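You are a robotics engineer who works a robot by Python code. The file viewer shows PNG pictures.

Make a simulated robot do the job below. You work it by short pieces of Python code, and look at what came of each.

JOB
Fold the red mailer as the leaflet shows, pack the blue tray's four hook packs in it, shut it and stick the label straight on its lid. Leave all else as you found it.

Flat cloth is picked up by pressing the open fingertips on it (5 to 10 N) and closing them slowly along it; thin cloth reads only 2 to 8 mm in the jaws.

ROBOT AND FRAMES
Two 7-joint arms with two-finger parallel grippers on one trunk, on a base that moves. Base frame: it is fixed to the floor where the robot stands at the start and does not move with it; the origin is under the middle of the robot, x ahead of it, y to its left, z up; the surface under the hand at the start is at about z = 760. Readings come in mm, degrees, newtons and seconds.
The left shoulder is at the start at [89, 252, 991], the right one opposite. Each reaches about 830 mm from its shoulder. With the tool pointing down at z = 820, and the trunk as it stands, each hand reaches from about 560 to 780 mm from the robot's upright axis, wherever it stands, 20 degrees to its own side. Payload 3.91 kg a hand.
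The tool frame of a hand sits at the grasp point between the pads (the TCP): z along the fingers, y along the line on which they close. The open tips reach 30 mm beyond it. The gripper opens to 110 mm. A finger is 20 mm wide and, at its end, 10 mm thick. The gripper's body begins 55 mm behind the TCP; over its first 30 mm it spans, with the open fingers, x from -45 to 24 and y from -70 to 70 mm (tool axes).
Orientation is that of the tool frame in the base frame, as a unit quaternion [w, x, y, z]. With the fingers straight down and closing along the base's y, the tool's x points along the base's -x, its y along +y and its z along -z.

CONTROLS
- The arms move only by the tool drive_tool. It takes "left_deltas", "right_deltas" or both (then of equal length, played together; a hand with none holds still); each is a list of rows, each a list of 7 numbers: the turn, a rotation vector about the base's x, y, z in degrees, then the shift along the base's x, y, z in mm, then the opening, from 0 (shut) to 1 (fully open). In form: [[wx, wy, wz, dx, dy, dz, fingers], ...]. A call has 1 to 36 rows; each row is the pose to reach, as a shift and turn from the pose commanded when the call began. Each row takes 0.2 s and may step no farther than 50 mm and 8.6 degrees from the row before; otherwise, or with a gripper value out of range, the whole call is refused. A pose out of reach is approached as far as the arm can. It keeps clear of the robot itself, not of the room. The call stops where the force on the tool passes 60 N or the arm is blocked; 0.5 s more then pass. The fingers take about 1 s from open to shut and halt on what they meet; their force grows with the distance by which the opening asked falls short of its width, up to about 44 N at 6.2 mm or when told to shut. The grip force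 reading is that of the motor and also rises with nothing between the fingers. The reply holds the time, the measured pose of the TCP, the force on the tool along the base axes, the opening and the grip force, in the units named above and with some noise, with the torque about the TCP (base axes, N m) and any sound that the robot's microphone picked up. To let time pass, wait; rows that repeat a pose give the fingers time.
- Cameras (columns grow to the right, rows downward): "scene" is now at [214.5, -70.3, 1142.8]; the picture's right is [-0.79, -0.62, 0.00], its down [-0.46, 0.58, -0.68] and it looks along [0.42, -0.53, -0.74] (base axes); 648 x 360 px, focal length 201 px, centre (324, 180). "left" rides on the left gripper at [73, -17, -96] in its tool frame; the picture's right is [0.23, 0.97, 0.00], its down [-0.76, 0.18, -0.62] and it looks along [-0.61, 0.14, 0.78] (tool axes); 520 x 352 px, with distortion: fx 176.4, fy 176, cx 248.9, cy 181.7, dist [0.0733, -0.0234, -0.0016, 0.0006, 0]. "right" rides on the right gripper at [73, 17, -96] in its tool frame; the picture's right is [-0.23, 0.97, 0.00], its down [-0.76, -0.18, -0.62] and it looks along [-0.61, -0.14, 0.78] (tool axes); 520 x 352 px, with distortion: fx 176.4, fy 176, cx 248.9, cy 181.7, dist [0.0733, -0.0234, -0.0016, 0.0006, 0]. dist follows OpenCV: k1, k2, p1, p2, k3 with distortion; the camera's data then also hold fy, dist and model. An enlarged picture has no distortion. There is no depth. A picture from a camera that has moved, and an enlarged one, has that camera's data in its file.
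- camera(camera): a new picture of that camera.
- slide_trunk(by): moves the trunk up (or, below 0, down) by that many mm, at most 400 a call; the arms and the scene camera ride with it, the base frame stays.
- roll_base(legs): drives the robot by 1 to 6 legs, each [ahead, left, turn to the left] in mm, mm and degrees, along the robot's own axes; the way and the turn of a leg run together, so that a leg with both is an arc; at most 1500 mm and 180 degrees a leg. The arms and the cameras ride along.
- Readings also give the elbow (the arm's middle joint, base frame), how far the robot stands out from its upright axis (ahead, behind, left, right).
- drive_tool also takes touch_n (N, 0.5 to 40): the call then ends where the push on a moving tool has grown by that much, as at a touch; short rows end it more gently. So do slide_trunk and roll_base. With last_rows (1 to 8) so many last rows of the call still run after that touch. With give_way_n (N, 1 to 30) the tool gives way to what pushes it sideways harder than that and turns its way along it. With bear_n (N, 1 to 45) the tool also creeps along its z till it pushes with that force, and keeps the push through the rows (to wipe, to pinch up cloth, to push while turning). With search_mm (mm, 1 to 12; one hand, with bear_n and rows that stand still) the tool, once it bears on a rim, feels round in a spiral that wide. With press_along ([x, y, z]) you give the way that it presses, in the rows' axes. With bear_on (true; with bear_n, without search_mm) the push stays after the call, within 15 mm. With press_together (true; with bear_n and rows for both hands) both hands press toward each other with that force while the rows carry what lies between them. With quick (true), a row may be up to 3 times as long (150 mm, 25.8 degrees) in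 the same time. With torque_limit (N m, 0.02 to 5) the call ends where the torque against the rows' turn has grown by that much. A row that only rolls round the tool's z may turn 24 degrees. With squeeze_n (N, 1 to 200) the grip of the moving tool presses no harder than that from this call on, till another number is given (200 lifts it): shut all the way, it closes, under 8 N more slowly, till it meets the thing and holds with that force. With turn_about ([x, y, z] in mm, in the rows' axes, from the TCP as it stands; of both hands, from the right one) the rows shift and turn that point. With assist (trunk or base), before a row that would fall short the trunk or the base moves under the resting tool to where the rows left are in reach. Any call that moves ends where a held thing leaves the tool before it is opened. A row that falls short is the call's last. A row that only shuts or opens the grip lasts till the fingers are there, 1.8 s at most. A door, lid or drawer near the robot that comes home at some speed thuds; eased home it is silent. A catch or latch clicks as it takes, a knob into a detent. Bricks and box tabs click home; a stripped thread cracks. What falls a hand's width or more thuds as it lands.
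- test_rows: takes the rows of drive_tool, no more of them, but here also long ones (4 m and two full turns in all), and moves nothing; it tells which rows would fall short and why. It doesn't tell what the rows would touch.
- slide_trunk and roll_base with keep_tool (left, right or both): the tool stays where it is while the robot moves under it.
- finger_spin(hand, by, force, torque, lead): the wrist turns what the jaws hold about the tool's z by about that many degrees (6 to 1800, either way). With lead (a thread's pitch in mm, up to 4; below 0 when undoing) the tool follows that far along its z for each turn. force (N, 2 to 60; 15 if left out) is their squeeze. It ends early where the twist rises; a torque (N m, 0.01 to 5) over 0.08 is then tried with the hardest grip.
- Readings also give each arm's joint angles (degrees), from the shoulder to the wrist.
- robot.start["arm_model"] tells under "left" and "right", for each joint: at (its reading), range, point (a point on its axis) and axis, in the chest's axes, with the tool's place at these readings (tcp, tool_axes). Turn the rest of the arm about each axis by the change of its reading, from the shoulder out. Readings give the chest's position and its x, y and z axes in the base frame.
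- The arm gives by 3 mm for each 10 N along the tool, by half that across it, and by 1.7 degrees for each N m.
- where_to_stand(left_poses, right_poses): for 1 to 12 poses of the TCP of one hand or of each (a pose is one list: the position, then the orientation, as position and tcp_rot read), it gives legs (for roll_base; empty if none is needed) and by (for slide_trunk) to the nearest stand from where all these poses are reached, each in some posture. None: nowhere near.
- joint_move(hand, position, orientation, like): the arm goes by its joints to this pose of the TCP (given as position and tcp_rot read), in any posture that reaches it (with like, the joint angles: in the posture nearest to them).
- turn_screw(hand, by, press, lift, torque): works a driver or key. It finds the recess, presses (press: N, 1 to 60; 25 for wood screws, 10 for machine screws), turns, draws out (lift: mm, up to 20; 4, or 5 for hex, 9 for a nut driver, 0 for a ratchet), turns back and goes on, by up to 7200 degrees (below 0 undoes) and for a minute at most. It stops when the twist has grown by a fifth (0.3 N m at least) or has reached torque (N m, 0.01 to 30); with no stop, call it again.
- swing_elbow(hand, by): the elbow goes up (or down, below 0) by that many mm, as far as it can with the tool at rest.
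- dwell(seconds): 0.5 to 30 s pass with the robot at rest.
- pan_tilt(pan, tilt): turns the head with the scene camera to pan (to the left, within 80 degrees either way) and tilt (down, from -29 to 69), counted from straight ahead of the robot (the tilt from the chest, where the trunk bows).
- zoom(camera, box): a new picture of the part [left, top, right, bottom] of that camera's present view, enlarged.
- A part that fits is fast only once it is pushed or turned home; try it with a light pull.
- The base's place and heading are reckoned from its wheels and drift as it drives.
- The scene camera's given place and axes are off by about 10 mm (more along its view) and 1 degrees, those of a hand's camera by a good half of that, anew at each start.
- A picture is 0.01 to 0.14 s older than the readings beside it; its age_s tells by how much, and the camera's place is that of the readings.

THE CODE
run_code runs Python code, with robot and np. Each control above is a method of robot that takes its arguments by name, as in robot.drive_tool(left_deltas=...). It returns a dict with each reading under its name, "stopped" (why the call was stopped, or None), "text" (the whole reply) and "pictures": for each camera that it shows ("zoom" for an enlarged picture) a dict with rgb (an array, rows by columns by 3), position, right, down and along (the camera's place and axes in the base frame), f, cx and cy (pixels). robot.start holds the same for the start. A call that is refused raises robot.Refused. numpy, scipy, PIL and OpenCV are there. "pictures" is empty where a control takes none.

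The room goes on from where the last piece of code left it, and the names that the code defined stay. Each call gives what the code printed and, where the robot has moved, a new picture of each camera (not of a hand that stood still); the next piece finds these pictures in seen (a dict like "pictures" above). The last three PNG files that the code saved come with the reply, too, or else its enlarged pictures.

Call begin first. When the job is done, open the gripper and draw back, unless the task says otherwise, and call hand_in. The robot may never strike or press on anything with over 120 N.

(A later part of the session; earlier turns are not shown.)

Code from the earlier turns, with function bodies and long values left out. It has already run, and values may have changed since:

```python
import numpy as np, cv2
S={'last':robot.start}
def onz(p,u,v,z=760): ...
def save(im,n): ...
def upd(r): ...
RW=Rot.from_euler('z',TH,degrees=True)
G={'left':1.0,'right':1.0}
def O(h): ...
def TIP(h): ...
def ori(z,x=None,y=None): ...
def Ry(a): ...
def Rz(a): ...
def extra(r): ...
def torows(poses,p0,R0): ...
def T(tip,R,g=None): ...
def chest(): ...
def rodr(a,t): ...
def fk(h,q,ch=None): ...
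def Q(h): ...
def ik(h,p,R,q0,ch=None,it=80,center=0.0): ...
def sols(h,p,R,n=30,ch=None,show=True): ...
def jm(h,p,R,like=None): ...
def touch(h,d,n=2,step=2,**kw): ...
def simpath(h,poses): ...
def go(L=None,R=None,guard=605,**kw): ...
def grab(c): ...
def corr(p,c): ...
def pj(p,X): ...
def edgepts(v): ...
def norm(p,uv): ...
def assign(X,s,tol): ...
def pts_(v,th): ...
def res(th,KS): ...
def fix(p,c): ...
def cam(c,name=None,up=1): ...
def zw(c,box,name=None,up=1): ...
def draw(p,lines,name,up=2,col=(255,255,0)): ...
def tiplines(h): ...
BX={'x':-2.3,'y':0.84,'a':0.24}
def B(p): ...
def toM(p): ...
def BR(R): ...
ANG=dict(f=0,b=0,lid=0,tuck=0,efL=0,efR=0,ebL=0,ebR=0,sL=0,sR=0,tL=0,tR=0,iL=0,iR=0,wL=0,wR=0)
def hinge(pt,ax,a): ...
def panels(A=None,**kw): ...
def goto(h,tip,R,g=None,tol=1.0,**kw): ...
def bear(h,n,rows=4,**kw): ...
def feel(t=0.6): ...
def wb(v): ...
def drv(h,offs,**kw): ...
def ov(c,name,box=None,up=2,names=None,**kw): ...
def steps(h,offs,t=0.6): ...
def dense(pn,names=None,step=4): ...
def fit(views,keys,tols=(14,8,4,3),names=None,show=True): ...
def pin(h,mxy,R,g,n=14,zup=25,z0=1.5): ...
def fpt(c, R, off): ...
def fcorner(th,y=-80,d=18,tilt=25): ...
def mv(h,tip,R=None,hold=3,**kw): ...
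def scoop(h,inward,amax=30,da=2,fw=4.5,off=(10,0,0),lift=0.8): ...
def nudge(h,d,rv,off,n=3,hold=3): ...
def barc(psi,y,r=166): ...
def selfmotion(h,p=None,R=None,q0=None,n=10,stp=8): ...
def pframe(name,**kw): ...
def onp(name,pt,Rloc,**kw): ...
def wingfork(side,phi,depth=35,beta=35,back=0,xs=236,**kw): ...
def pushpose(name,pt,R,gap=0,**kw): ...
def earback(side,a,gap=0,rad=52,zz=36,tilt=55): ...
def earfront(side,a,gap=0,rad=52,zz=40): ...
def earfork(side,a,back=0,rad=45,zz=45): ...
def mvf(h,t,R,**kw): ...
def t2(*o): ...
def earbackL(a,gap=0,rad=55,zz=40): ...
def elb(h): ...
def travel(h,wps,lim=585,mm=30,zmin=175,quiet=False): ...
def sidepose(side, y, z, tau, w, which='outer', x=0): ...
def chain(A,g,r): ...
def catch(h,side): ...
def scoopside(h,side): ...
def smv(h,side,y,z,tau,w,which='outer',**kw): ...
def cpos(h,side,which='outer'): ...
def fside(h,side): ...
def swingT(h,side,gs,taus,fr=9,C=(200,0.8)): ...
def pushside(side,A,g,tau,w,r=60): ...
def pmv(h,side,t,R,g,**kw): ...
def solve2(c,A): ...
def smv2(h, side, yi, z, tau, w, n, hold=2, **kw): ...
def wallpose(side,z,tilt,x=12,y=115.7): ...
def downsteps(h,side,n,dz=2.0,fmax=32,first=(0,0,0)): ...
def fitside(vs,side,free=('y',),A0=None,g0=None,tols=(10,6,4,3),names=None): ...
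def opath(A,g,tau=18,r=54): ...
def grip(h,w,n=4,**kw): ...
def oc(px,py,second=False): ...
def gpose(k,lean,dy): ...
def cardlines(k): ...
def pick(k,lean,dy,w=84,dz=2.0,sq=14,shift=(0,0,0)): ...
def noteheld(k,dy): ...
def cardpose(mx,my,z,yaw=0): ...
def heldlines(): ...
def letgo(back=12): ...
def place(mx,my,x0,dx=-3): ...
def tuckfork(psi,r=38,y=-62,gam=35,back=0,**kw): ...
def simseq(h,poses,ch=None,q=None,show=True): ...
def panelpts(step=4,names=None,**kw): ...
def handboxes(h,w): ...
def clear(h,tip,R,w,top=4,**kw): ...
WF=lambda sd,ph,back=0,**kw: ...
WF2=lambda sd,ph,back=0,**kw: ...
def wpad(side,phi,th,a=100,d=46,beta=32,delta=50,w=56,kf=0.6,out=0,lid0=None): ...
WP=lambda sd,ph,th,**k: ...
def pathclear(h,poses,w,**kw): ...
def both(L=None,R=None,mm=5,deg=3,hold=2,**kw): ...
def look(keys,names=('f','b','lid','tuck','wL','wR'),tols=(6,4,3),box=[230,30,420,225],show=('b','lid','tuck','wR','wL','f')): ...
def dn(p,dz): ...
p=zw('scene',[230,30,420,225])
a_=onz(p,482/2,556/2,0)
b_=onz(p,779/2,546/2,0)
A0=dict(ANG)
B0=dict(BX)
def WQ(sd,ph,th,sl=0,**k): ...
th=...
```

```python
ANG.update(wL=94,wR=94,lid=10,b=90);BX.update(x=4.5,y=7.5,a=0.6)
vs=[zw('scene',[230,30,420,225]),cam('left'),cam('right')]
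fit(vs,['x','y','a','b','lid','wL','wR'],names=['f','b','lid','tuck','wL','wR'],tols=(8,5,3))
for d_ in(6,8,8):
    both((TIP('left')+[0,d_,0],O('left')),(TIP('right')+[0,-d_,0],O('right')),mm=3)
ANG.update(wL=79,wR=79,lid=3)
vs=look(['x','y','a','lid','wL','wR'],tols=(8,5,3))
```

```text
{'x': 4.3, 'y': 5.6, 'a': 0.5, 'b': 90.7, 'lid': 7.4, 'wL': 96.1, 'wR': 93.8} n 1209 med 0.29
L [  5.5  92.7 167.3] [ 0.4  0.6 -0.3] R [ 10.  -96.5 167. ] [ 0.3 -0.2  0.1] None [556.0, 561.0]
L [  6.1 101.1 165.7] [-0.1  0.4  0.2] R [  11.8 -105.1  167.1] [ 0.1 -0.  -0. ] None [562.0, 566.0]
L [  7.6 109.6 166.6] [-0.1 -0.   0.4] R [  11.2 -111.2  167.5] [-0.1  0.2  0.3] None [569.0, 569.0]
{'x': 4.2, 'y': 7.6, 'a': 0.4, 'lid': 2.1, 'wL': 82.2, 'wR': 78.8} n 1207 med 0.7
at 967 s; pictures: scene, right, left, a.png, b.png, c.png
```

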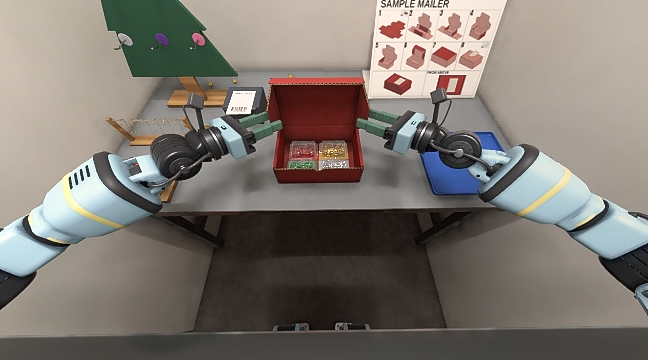

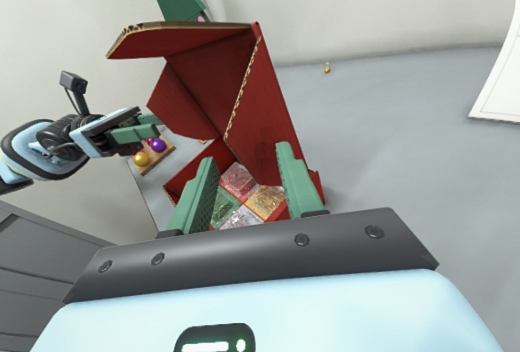

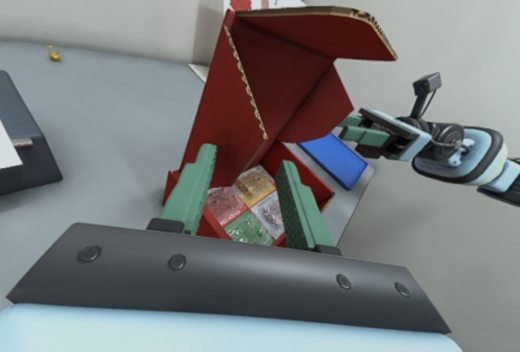

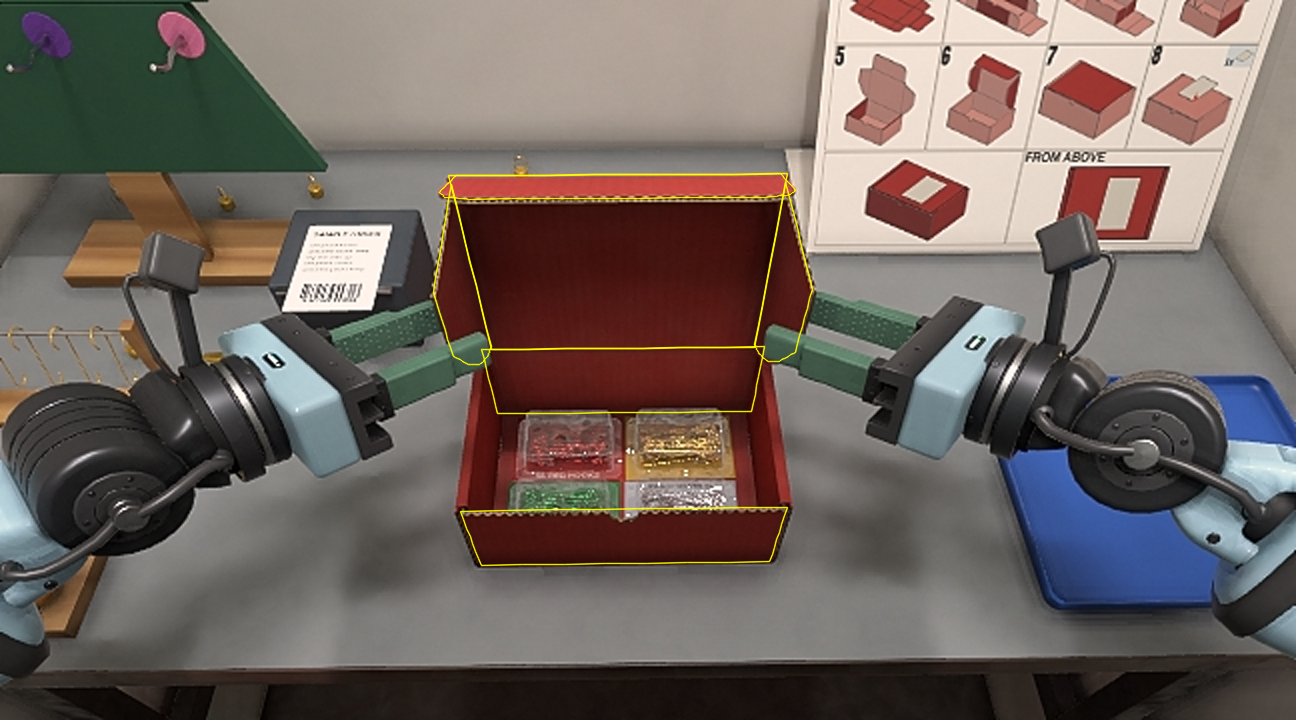

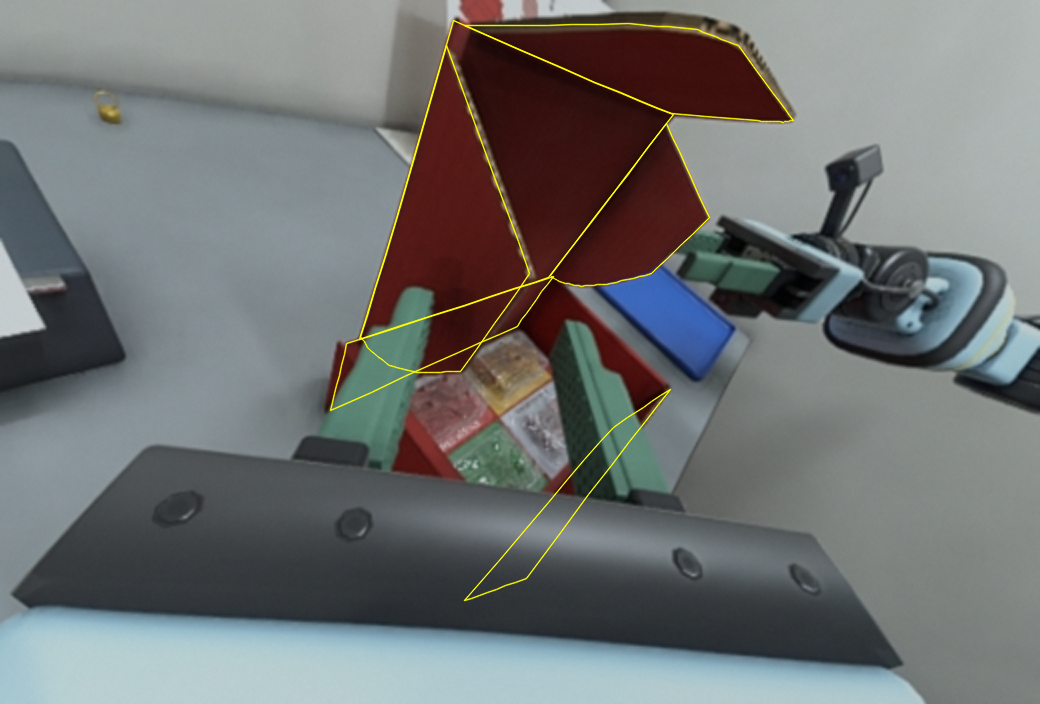

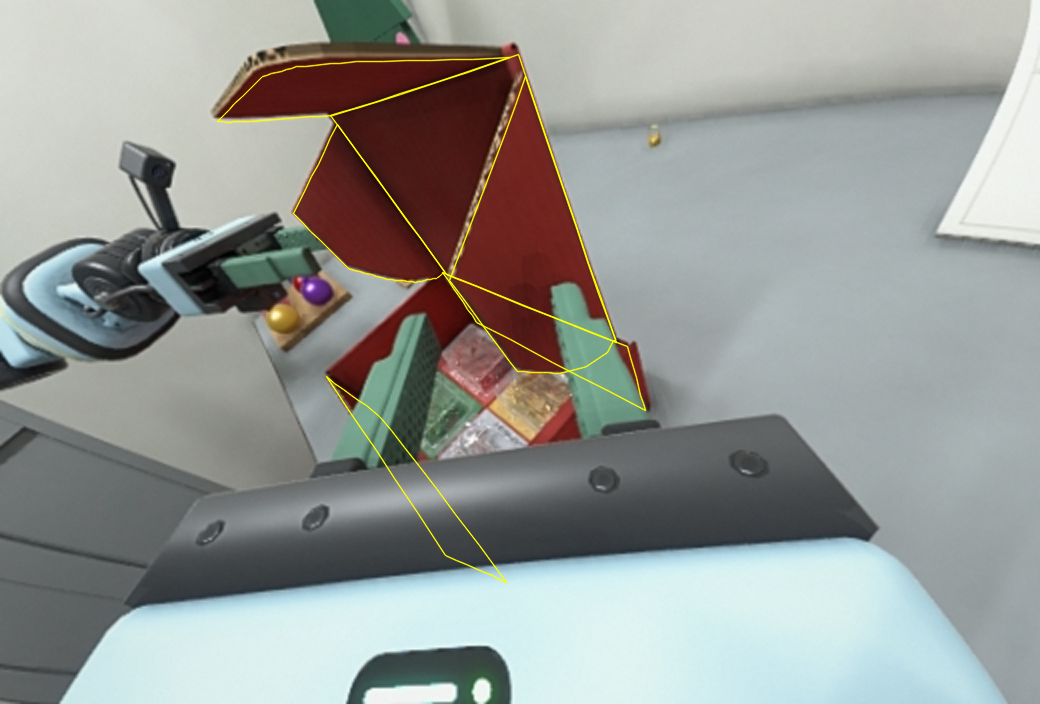

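```python
BX.update(x=4.2,y=6.6,a=0.45);ANG.update(b=90.5,lid=2.3,wL=81,wR=79,tuck=64)
def palm(side,th,out=0,a=108,dc=3,tau=28,phi=94):
    s=1 if side=='L' else -1;t=np.radians(tau)
    Rl=ori([-np.sin(t),0,np.cos(t)],x=[np.cos(t),0,np.sin(t)])
    c,R=onp('w'+side,[158+a,s*(107+dc),-1.15],Rl,**{'w'+side:phi},lid=th)
    return c+R.apply([8.5,0,0])+Rz(BX['a']).apply([0,s*out,0]),R
for hh,sd in(('left','L'),('right','R')):
    s=1 if sd=='L' else -1
    ps=[(TIP(hh)+[-5,s*45,12],O(hh)),palm(sd,2.3,out=45),palm(sd,2.3,out=14)]
    print(pathclear(hh,ps[:1],50),pathclear(hh,ps,30)[2:]);simseq(hh,list(enumerate(ps))+[(th,palm(sd,th)) for th in(2,25,48)]+[('out',palm(sd,48,out=30))])
```

```text
[(13.8, 'f+', 'wL'), (24.4, 'f+', 'wL')] [(17.5, 'f+', 'wL'), (19.5, 'f+', 'wL'), (24.1, 'f+', 'wL'), (30.0, 'f+', 'wL'), (14.5, 'f+', 'wL'), (0.9, 'f+', 'wL')]
  0 q [  92.   62.  -88.  110. -100.   -5.    4.] m 34 e 0 out 605 elb [-346.  533.  301.] wr [-135.  325.  215.]
  1 q [ 133.   28. -146.   62. -155.  -60.   65.] m 1 e 0 out 596 elb [-217.  396.  440.] wr [ 53. 350. 298.]
  2 q [ 133.   26. -145.   63. -154.  -56.   66.] m 1 e 0 out 461 elb [-212.  383.  442.] wr [ 53. 319. 298.]
  2 q [ 133.   24. -145.   64. -153.  -55.   66.] m 2 e 0 out 447 elb [-209.  375.  442.] wr [ 54. 305. 298.]
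  25 q [ 133.   39. -135.   89. -154.  -31.   36.] m 4 e 0 out 521 elb [-248.  449.  433.] wr [-29. 304. 270.]
  48 q [ 112.   52. -112.  101. -155.  -16.    1.] m 9 e 0 out 573 elb [-290.  501.  347.] wr [-95. 304. 213.]
  out q [ 114.   55. -116.  100. -157.  -21.    2.] m 7 e 0 out 584 elb [-302.  512.  355.] wr [-95. 334. 213.]
[(11.2, 'f-', 'wR'), (24.6, 'f-', 'wR')] [(18.4, 'f-', 'wR'), (20.0, 'f-', 'wR'), (23.8, 'f-', 'wR'), (28.8, 'f-', 'wR'), (13.5, 'f-', 'wR'), (0.3, 'f-', 'wR')]
  0 q [ 64.  54. -50. 106. -71.  16. -36.] m 38 e 0 out 578 elb [-369. -506.  220.] wr [-119. -324.  215.]
  1 q [ 91.  32. -51.  60. -64.  74. -74.] m 41 e 0 out 567 elb [-241. -406.  266.] wr [  58. -336.  298.]
  2 q [ 91.  30. -52.  62. -65.  72. -71.] m 42 e 0 out 472 elb [-235. -394.  263.] wr [  58. -305.  298.]
  2 q [ 91.  29. -52.  62. -66.  71. -70.] m 44 e 0 out 459 elb [-232. -387.  263.] wr [  59. -291.  298.]
  25 q [ 78.  39. -49.  88. -72.  52. -80.] m 49 e 0 out 514 elb [-289. -442.  223.] wr [ -24. -291.  270.]
  48 q [  63.   43.  -43.  100.  -76.   37. -102.] m 44 e 0 out 535 elb [-345. -463.  184.] wr [ -90. -292.  213.]
  out q [  61.   46.  -40.   99.  -71.   40. -107.] m 44 e 0 out 546 elb [-357. -474.  187.] wr [ -90. -322.  213.]
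at 967 s; pictures: none, as the robot has not moved
```

```python
for hh,sd in(('left','L'),('right','R')):
    s=1 if sd=='L' else -1;Rq=WQ(sd,80,-5)[1]
    ps=[(TIP(hh)+[0,s*22,10],O(hh)),(TIP(hh)+[10,s*42,35],Rq),palm(sd,2.3,out=42),palm(sd,2.3,out=14)]
    print(min(pathclear(hh,ps[:2],50)),min(pathclear(hh,ps,10)[3:]));simseq(hh,list(enumerate(ps))+[(th,palm(sd,th)) for th in(2,25,48)])
    globals()['ps_'+sd]=ps
```

```text
(7.6, 'f+', 'wL') (2.4, 'f+', 'wL')
  0 q [  71.   55.  -61.  109. -107.    8.    2.] m 35 e 0 out 585 elb [-355.  513.  236.] wr [-130.  302.  213.]
  1 q [ 84.  57. -63. 105. -84.  29.   5.] m 35 e 0 out 591 elb [-334.  518.  278.] wr [-93. 325. 287.]
  2 q [ 91.  34. -53.  62. -61.  72. -74.] m 43 e 0 out 583 elb [-245.  422.  270.] wr [ 53. 347. 298.]
  3 q [ 91.  32. -54.  63. -63.  70. -71.] m 44 e 0 out 489 elb [-240.  411.  267.] wr [ 53. 319. 298.]
  2 q [ 92.  31. -55.  64. -63.  69. -70.] m 46 e 0 out 476 elb [-236.  404.  267.] wr [ 54. 305. 298.]
  25 q [ 79.  42. -51.  89. -70.  50. -80.] m 51 e 0 out 531 elb [-293.  459.  232.] wr [-29. 304. 270.]
  48 q [  64.   46.  -46.  101.  -73.   34. -102.] m 43 e 0 out 551 elb [-348.  479.  194.] wr [-94. 304. 213.]
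(7.8, 'f-', 'wR') (2.0, 'f-', 'wR')
  0 q [ 69.  52. -56. 106. -79.  13. -28.] m 38 e 0 out 569 elb [-352. -497.  222.] wr [-114. -301.  213.]
  1 q [ 85.  55. -64. 104. -81.  29.   3.] m 38 e 0 out 580 elb [-327. -508.  279.] wr [ -85. -317.  288.]
  2 q [ 92.  33. -54.  60. -61.  73. -75.] m 42 e 0 out 573 elb [-240. -409.  272.] wr [  58. -333.  298.]
  3 q [ 92.  31. -55.  62. -62.  70. -72.] m 44 e 0 out 476 elb [-235. -398.  270.] wr [  58. -305.  298.]
  2 q [ 93.  29. -56.  62. -63.  69. -71.] m 46 e 0 out 463 elb [-231. -391.  270.] wr [  59. -291.  298.]
  25 q [ 80.  41. -53.  88. -69.  50. -81.] m 51 e 0 out 520 elb [-287. -448.  233.] wr [ -24. -291.  270.]
  48 q [  65.   45.  -47.  100.  -73.   34. -103.] m 44 e 0 out 541 elb [-342. -469.  194.] wr [ -90. -292.  213.]
at 967 s; pictures: none, as the robot has not moved
```

```python
gs=[50/110,50/110,0.0,0.0]
for i in range(4):
    both(ps_L[i]+(gs[i],),ps_R[i]+(gs[i],),mm=12,deg=6,hold=2)
print(Q('left'),Q('right'),S['last']['left_width'],S['last']['right_width'])
vs=[zw('scene',[230,30,420,225]),cam('left'),cam('right')]
fit(vs,['x','y','a','b','lid','wL','wR'],names=['f','b','lid','tuck','wL','wR'],tols=(5,4,3))
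pn=panels();draw(vs[1],[pn[k] for k in('b','lid','tuck','wR','wL','f')],'a.png',2)
z1=zw('scene',[265,105,305,145]);z2=zw('scene',[335,105,375,145]);save(np.hstack([z1['rgb'],z2['rgb']]),'b.png')
z1=zw('left',[190,100,310,220]);z2=zw('right',[190,100,310,220]);save(np.hstack([z1['rgb'],z2['rgb']]),'c.png')
```

```text
L [  8.6 130.2 176.5] [-0.3 -0.1 -0.3] R [  10.  -135.1  177.2] [ 0.2 -0.   0.4] None [586.0, 579.0]
L [ 15.8 150.9 202. ] [-0.2  0.4  0. ] R [  19.2 -156.8  201.8] [-0.3 -0.7  0.1] None [593.0, 588.0]
L [ 72.5 146.3 193.5] [ 0.2  0.2 -0. ] R [  72.3 -142.4  194.4] [ 0.3 -0.1 -0. ] None [492.0, 483.0]
L [ 68.2 117.1 195.8] [-0.4  0.3  0.2] R [  71.1 -117.7  195.8] [-0.1  0.2  0.1] None [488.0, 476.0]
[ 91.5  32.5 -54.6  64.4 -62.9  69.2 -70.7] [ 91.2  30.1 -52.5  61.7 -64.3  71.3 -71.5] 0.0 0.2
{'x': 4.5, 'y': 7.8, 'a': 0.5, 'b': 96.8, 'lid': -6.6, 'wL': 83.5, 'wR': 78.6} n 1247 med 0.46
at 973 s; pictures: scene, right, left, a.png, b.png, c.png
```

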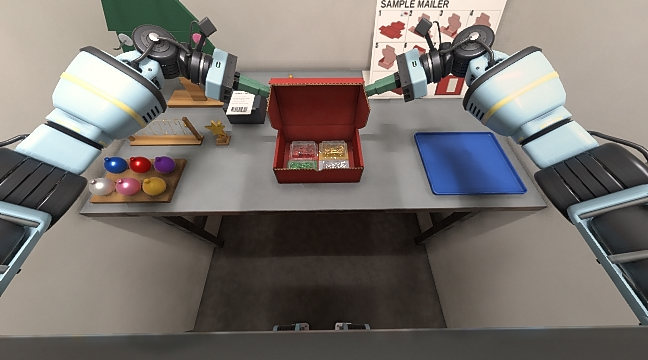

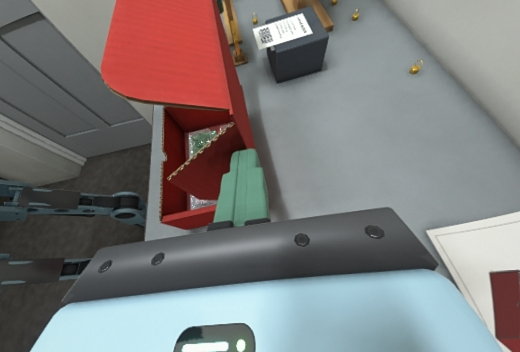

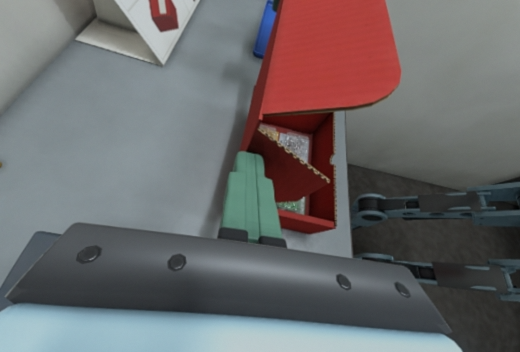

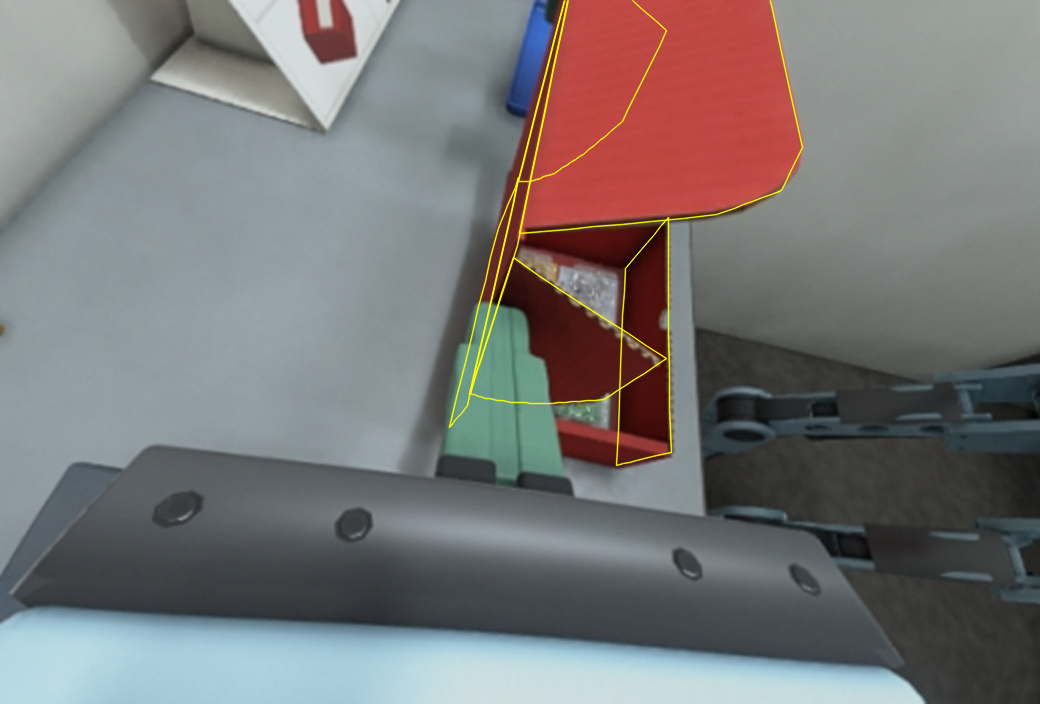

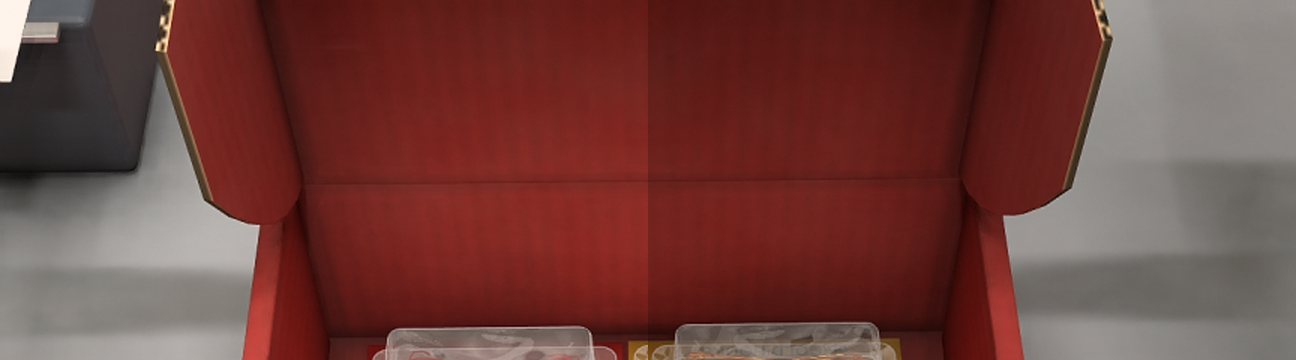

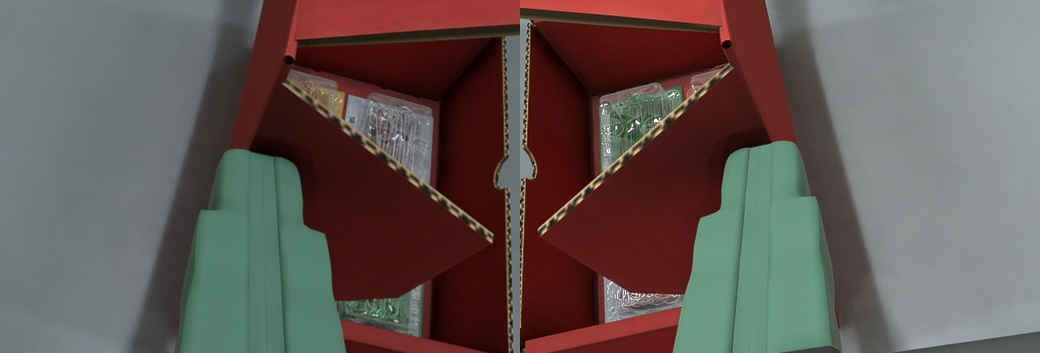

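```python
BX.update(x=4.3,y=7.2,a=0.45);ANG.update(b=90.5,lid=2.3,tuck=64);A0=dict(ANG);B0=dict(BX)
for o in(5,1,-1,-2.5,-4):
    print(o,end=' ');f=both(palm('L',2.3,out=o),palm('R',2.3,out=o),mm=2,hold=3)
    if f>8.5: break
OUT=o
ANG.update(wL=93,wR=93)
vs=look(['y','lid','wL','wR'],tols=(6,4,3));ANG.update(A0);BX.update(B0)
```

```text
5 L [ 69.6 112.6 197. ] [-0.   6.1  0.4] R [  68.5 -113.5  195.8] [ 0.1 -6.6 -1. ] None [485.0, 478.0]
1 L [ 71.2 112.6 196.4] [-0.9 18.9  4.8] R [  70.6 -112.9  195.9] [ -0.8 -20.1   3. ] None [484.0, 474.0]
{'y': 5.2, 'lid': 1.7, 'wL': 96.4, 'wR': 101.5} n 1337 med 1.05
at 976 s; pictures: scene, right, left, a.png, b.png, c.png
```

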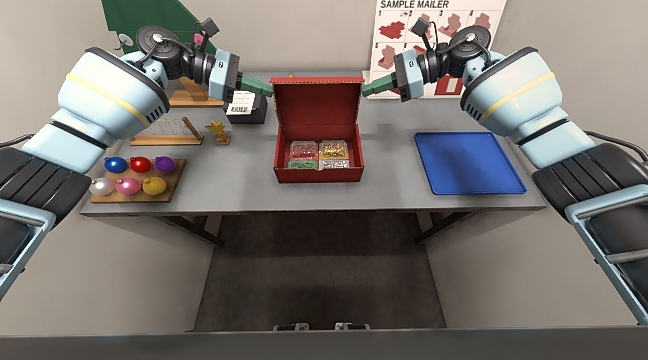

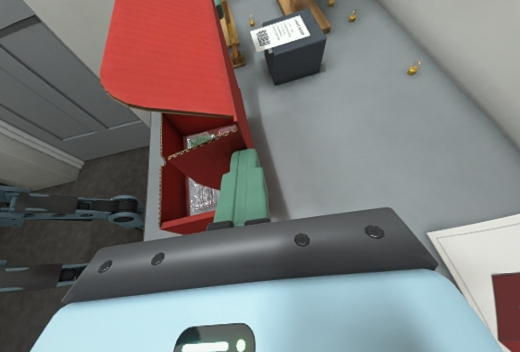

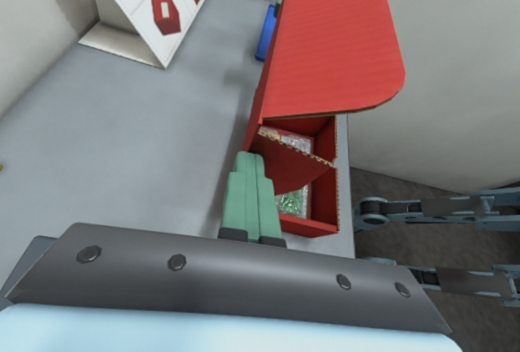

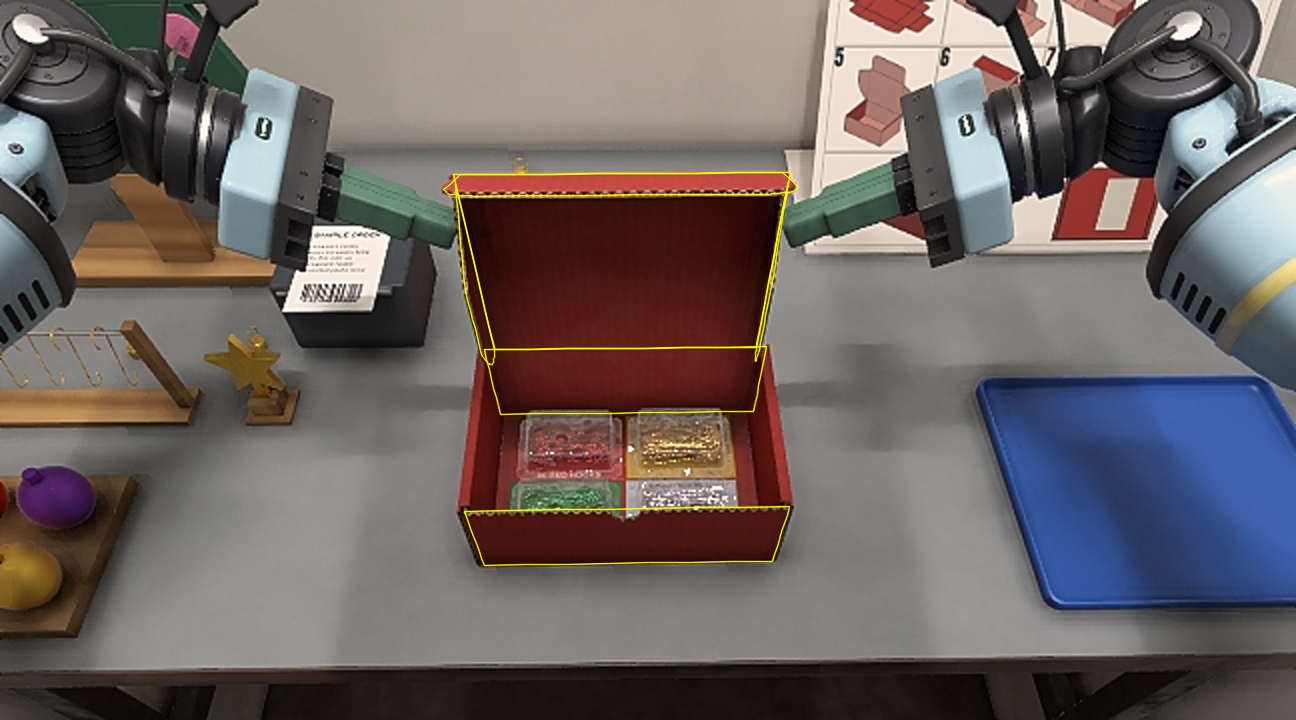

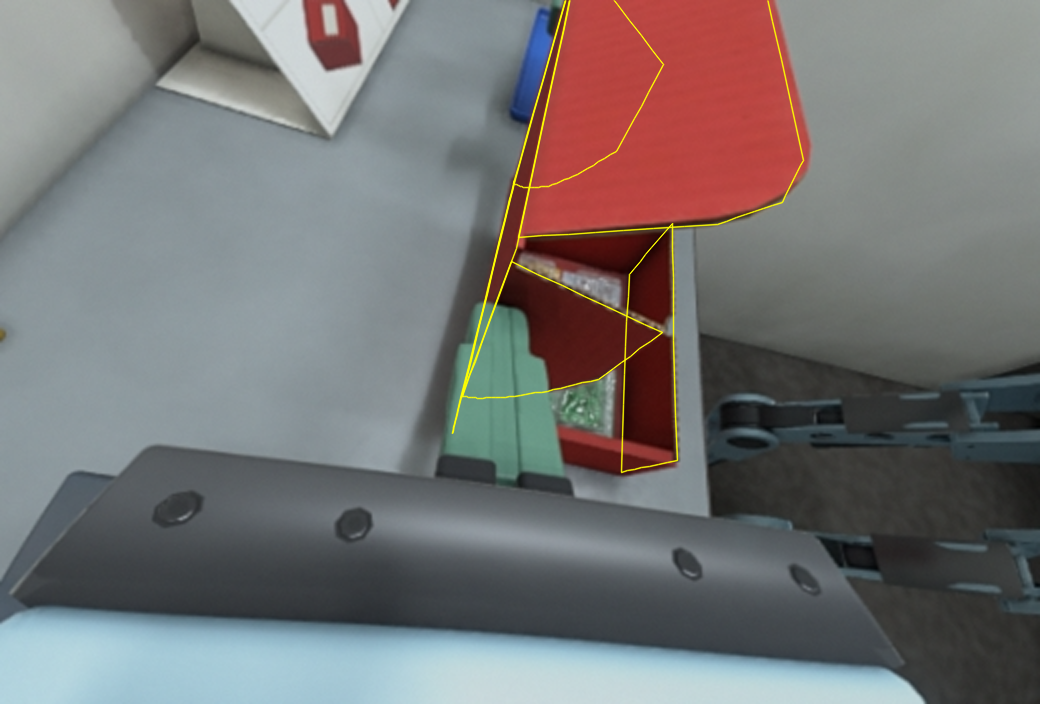

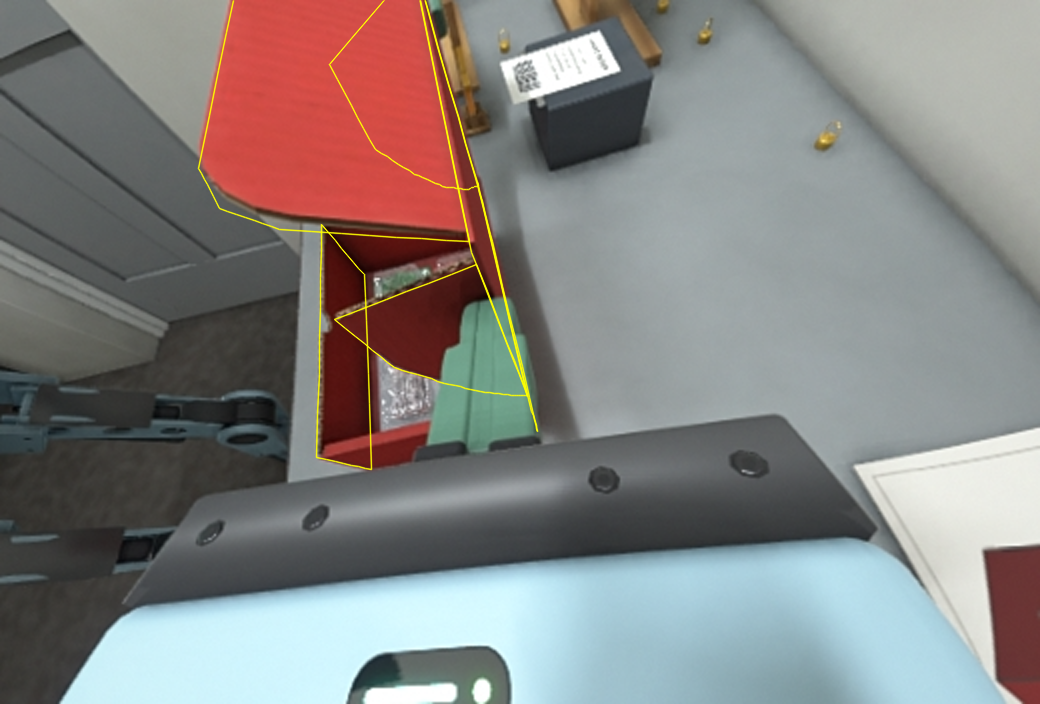

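```python
def bothrel(fn,us,hold=2,**kw):
    # fn(side,u)->(tip,R); rows relative to the model pose at us[0], so a standing squeeze is kept
    a={}
    for hh,sd in(('left','L'),('right','R')):
        ps=[T(*fn(sd,u),G[hh]) for u in us];a[hh+'_deltas']=torows(ps[1:]+[ps[-1]]*hold,ps[0][0],ps[0][1])
    r=upd(robot.drive_tool(**a,**kw));extra(r)
    fm=lambda k:Rz(-BX['a']).apply(RW.inv().apply(r.get(k+'_mean force',r[k+'_force'])))
    print('L',toM(TIP('left')),fm('left'),'R',toM(TIP('right')),fm('right'),r['stopped'],r['stands out'][2:]);return r,fm('left'),fm('right')
r,_,_=bothrel(lambda sd,u:palm(sd,2.3,out=u),[0,1.5,3.0],hold=3)
th0=2.3
for th in(8,15,22):
    print(th,end=' ');r,fl,fr=bothrel(lambda sd,u:palm(sd,u),np.linspace(th0,th,5));th0=th
    if r['stopped'] or max(np.linalg.norm(fl),np.linalg.norm(fr))>24: break
ANG.update(wL=95,wR=96,lid=th)
vs=look(['x','lid','wL','wR'],tols=(8,5,3));ANG.update(A0);BX.update(B0)
```

```text
L [ 71.  112.6 196.4] [ 0.4 13.7  4.5] R [  70.7 -112.8  196. ] [ -0.7 -14.6   1.5] None [484.0, 474.0]
8 L [ 59.7 110.7 194.5] [-0.5 15.3  5. ] R [  59.9 -112.6  194. ] [  0.6 -15.1   2.2] None [501.0, 492.0]
15 L [ 47.6 111.9 191.6] [-1.  15.8  5. ] R [  44.8 -113.5  191.6] [  0.5 -16.1   1.2] None [520.0, 514.0]
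22 L [ 32.9 112.1 188.5] [-0.5 14.5  5.2] R [  30.3 -111.2  185.5] [ -0.5 -15.2   1.6] None [534.0, 528.0]
{'x': 4.5, 'lid': 21.6, 'wL': 99.3, 'wR': 100.6} n 1326 med 0.73
at 981 s; pictures: scene, right, left, a.png, b.png, c.png
```

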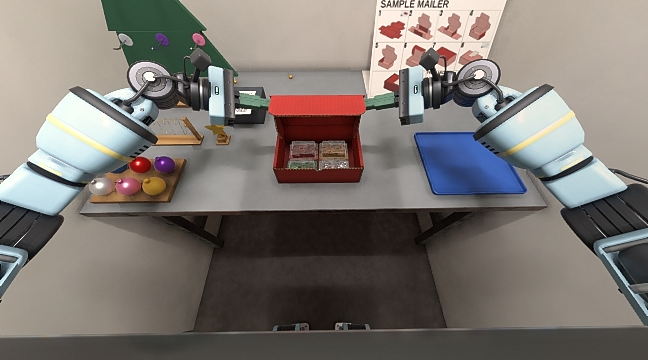

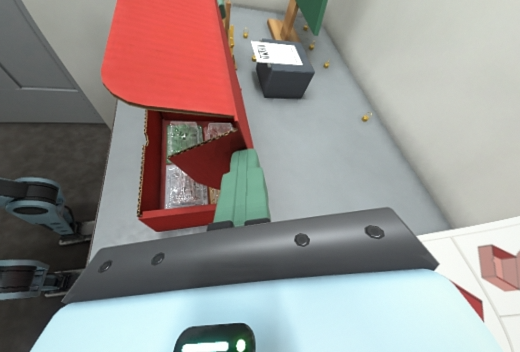

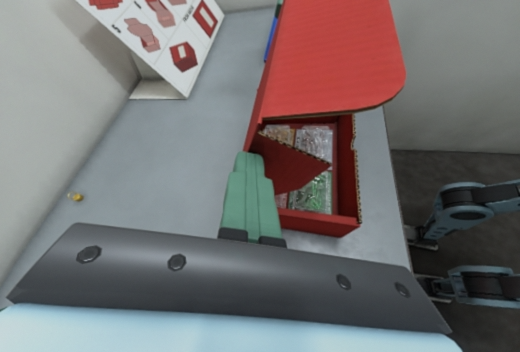

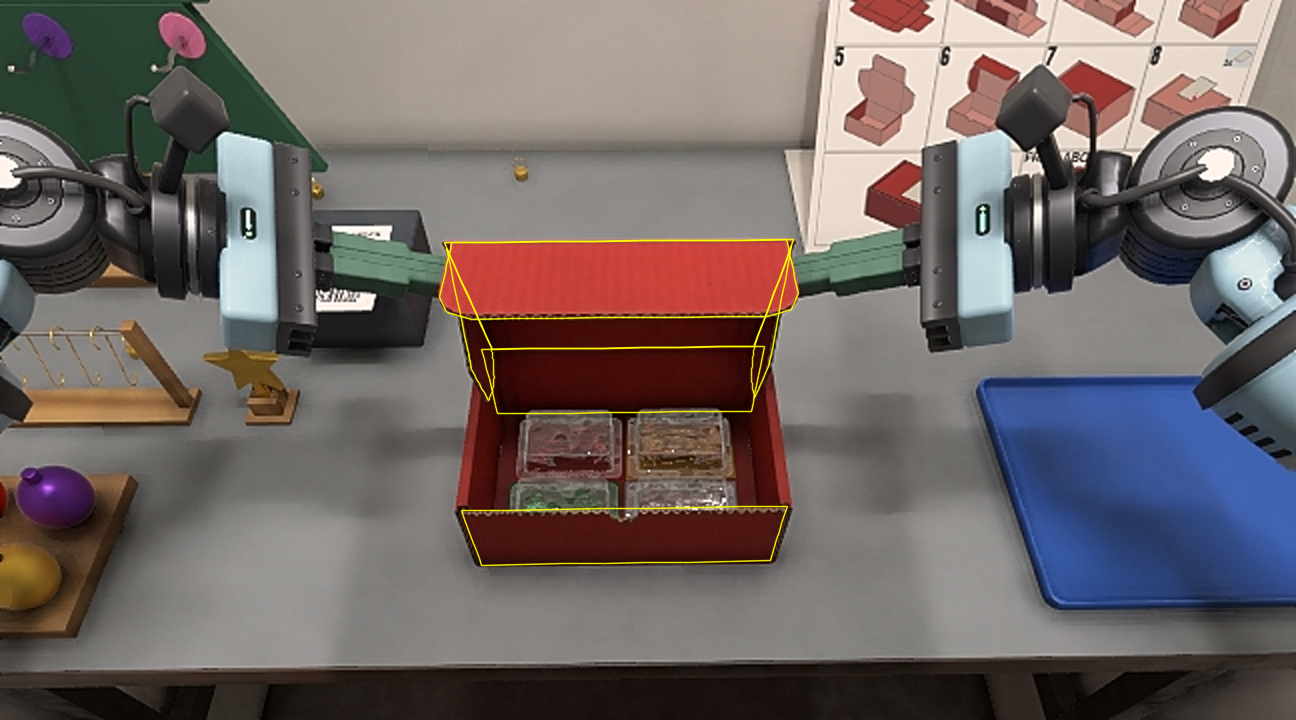

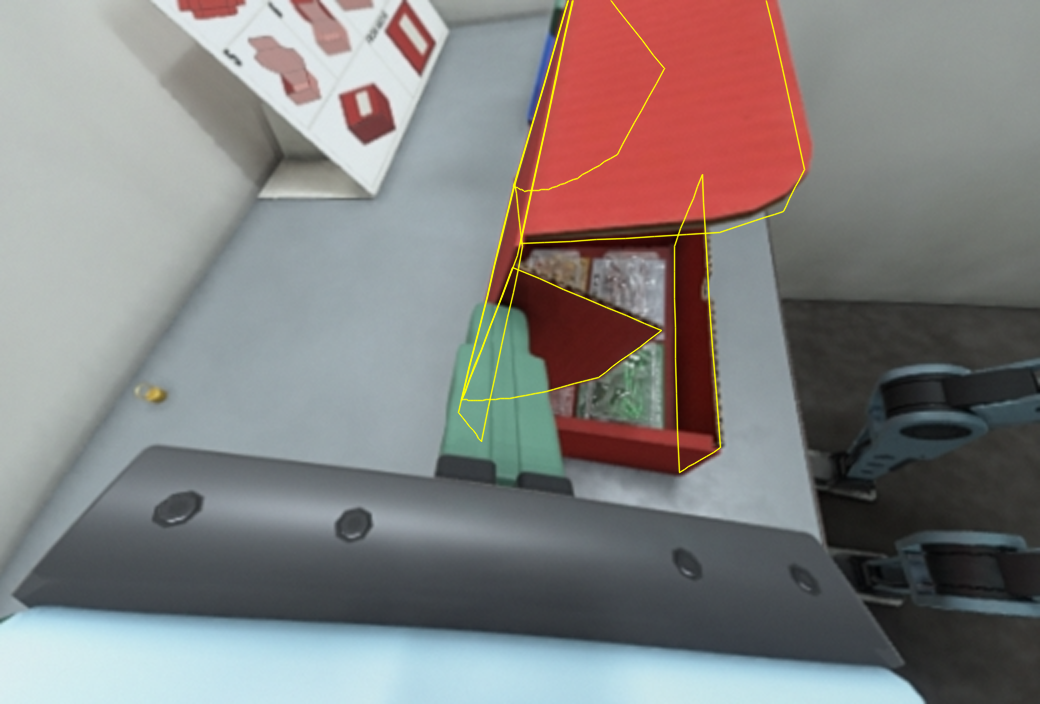

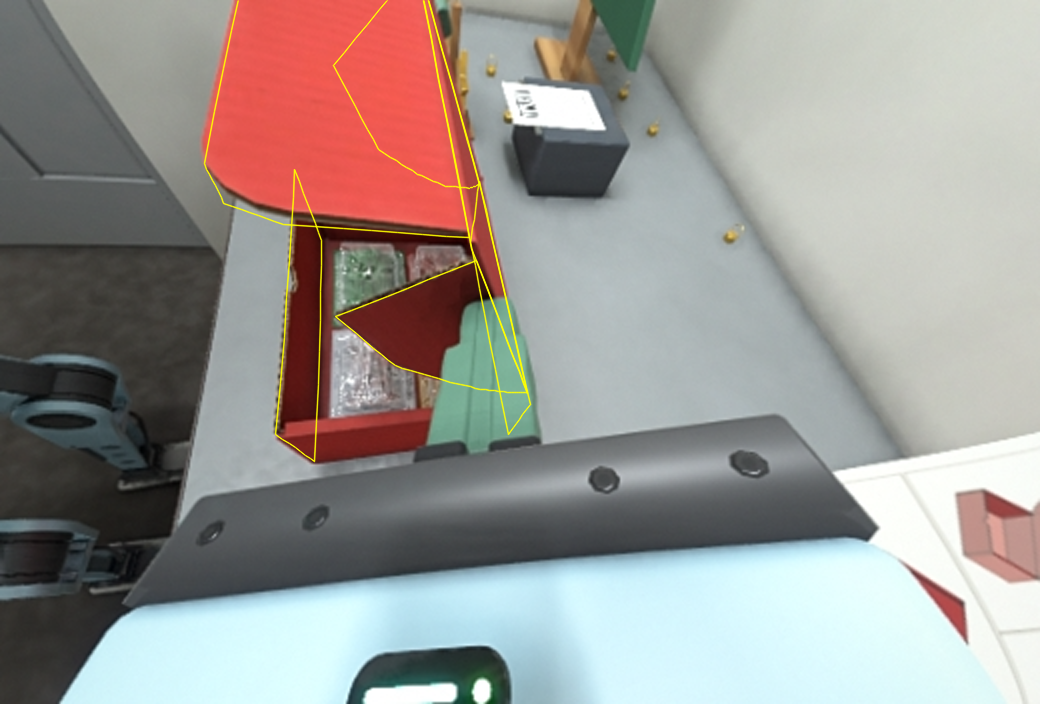

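```python
for th in(30,38,46,53,60):
    print(th,end=' ');r,fl,fr=bothrel(lambda sd,u:palm(sd,u),np.linspace(th0,th,6));th0=th
    if r['stopped'] or max(np.linalg.norm(fl),np.linalg.norm(fr))>24: break
ANG.update(wL=97,wR=97,lid=th)
vs=look(['x','lid','wL','wR'],tols=(8,5,3));ANG.update(A0);BX.update(B0);print(Q('left'),Q('right'))
```

```text
30 L [ 19.  112.2 180.9] [-1.1 16.2  5.9] R [  19.1 -112.6  180.6] [  0.2 -16.1  -0.8] None [546.0, 539.0]
38 L [  3.5 111.9 170.5] [-1.8 17.2  6.1] R [   5.8 -112.7  169.6] [ -0.4 -18.    0.3] None [555.0, 548.0]
46 L [ -7.3 111.5 157.3] [-0.7 17.7  4.2] R [  -7.4 -112.1  157.2] [ -0.3 -16.4  -0.8] None [559.0, 553.0]
53 L [-13.7 111.8 146.2] [ 0.2 14.8  2.7] R [ -15.2 -110.7  145.7] [  0.1 -15.6  -1.1] None [558.0, 552.0]
60 L [-21.5 112.4 133.6] [-0.2 14.7  3.3] R [ -23.1 -112.7  133.8] [ -0.4 -14.7  -1.1] None [554.0, 545.0]
{'x': 4.5, 'lid': 59.4, 'wL': 99.1, 'wR': 97.6} n 963 med 1.31
[  53.7   44.6  -39.4  102.1  -68.7   30.5 -123.7] [  53.9   42.7  -38.5  101.3  -71.2   32.2 -122. ]
at 989 s; pictures: scene, right, left, a.png, b.png, c.png
```

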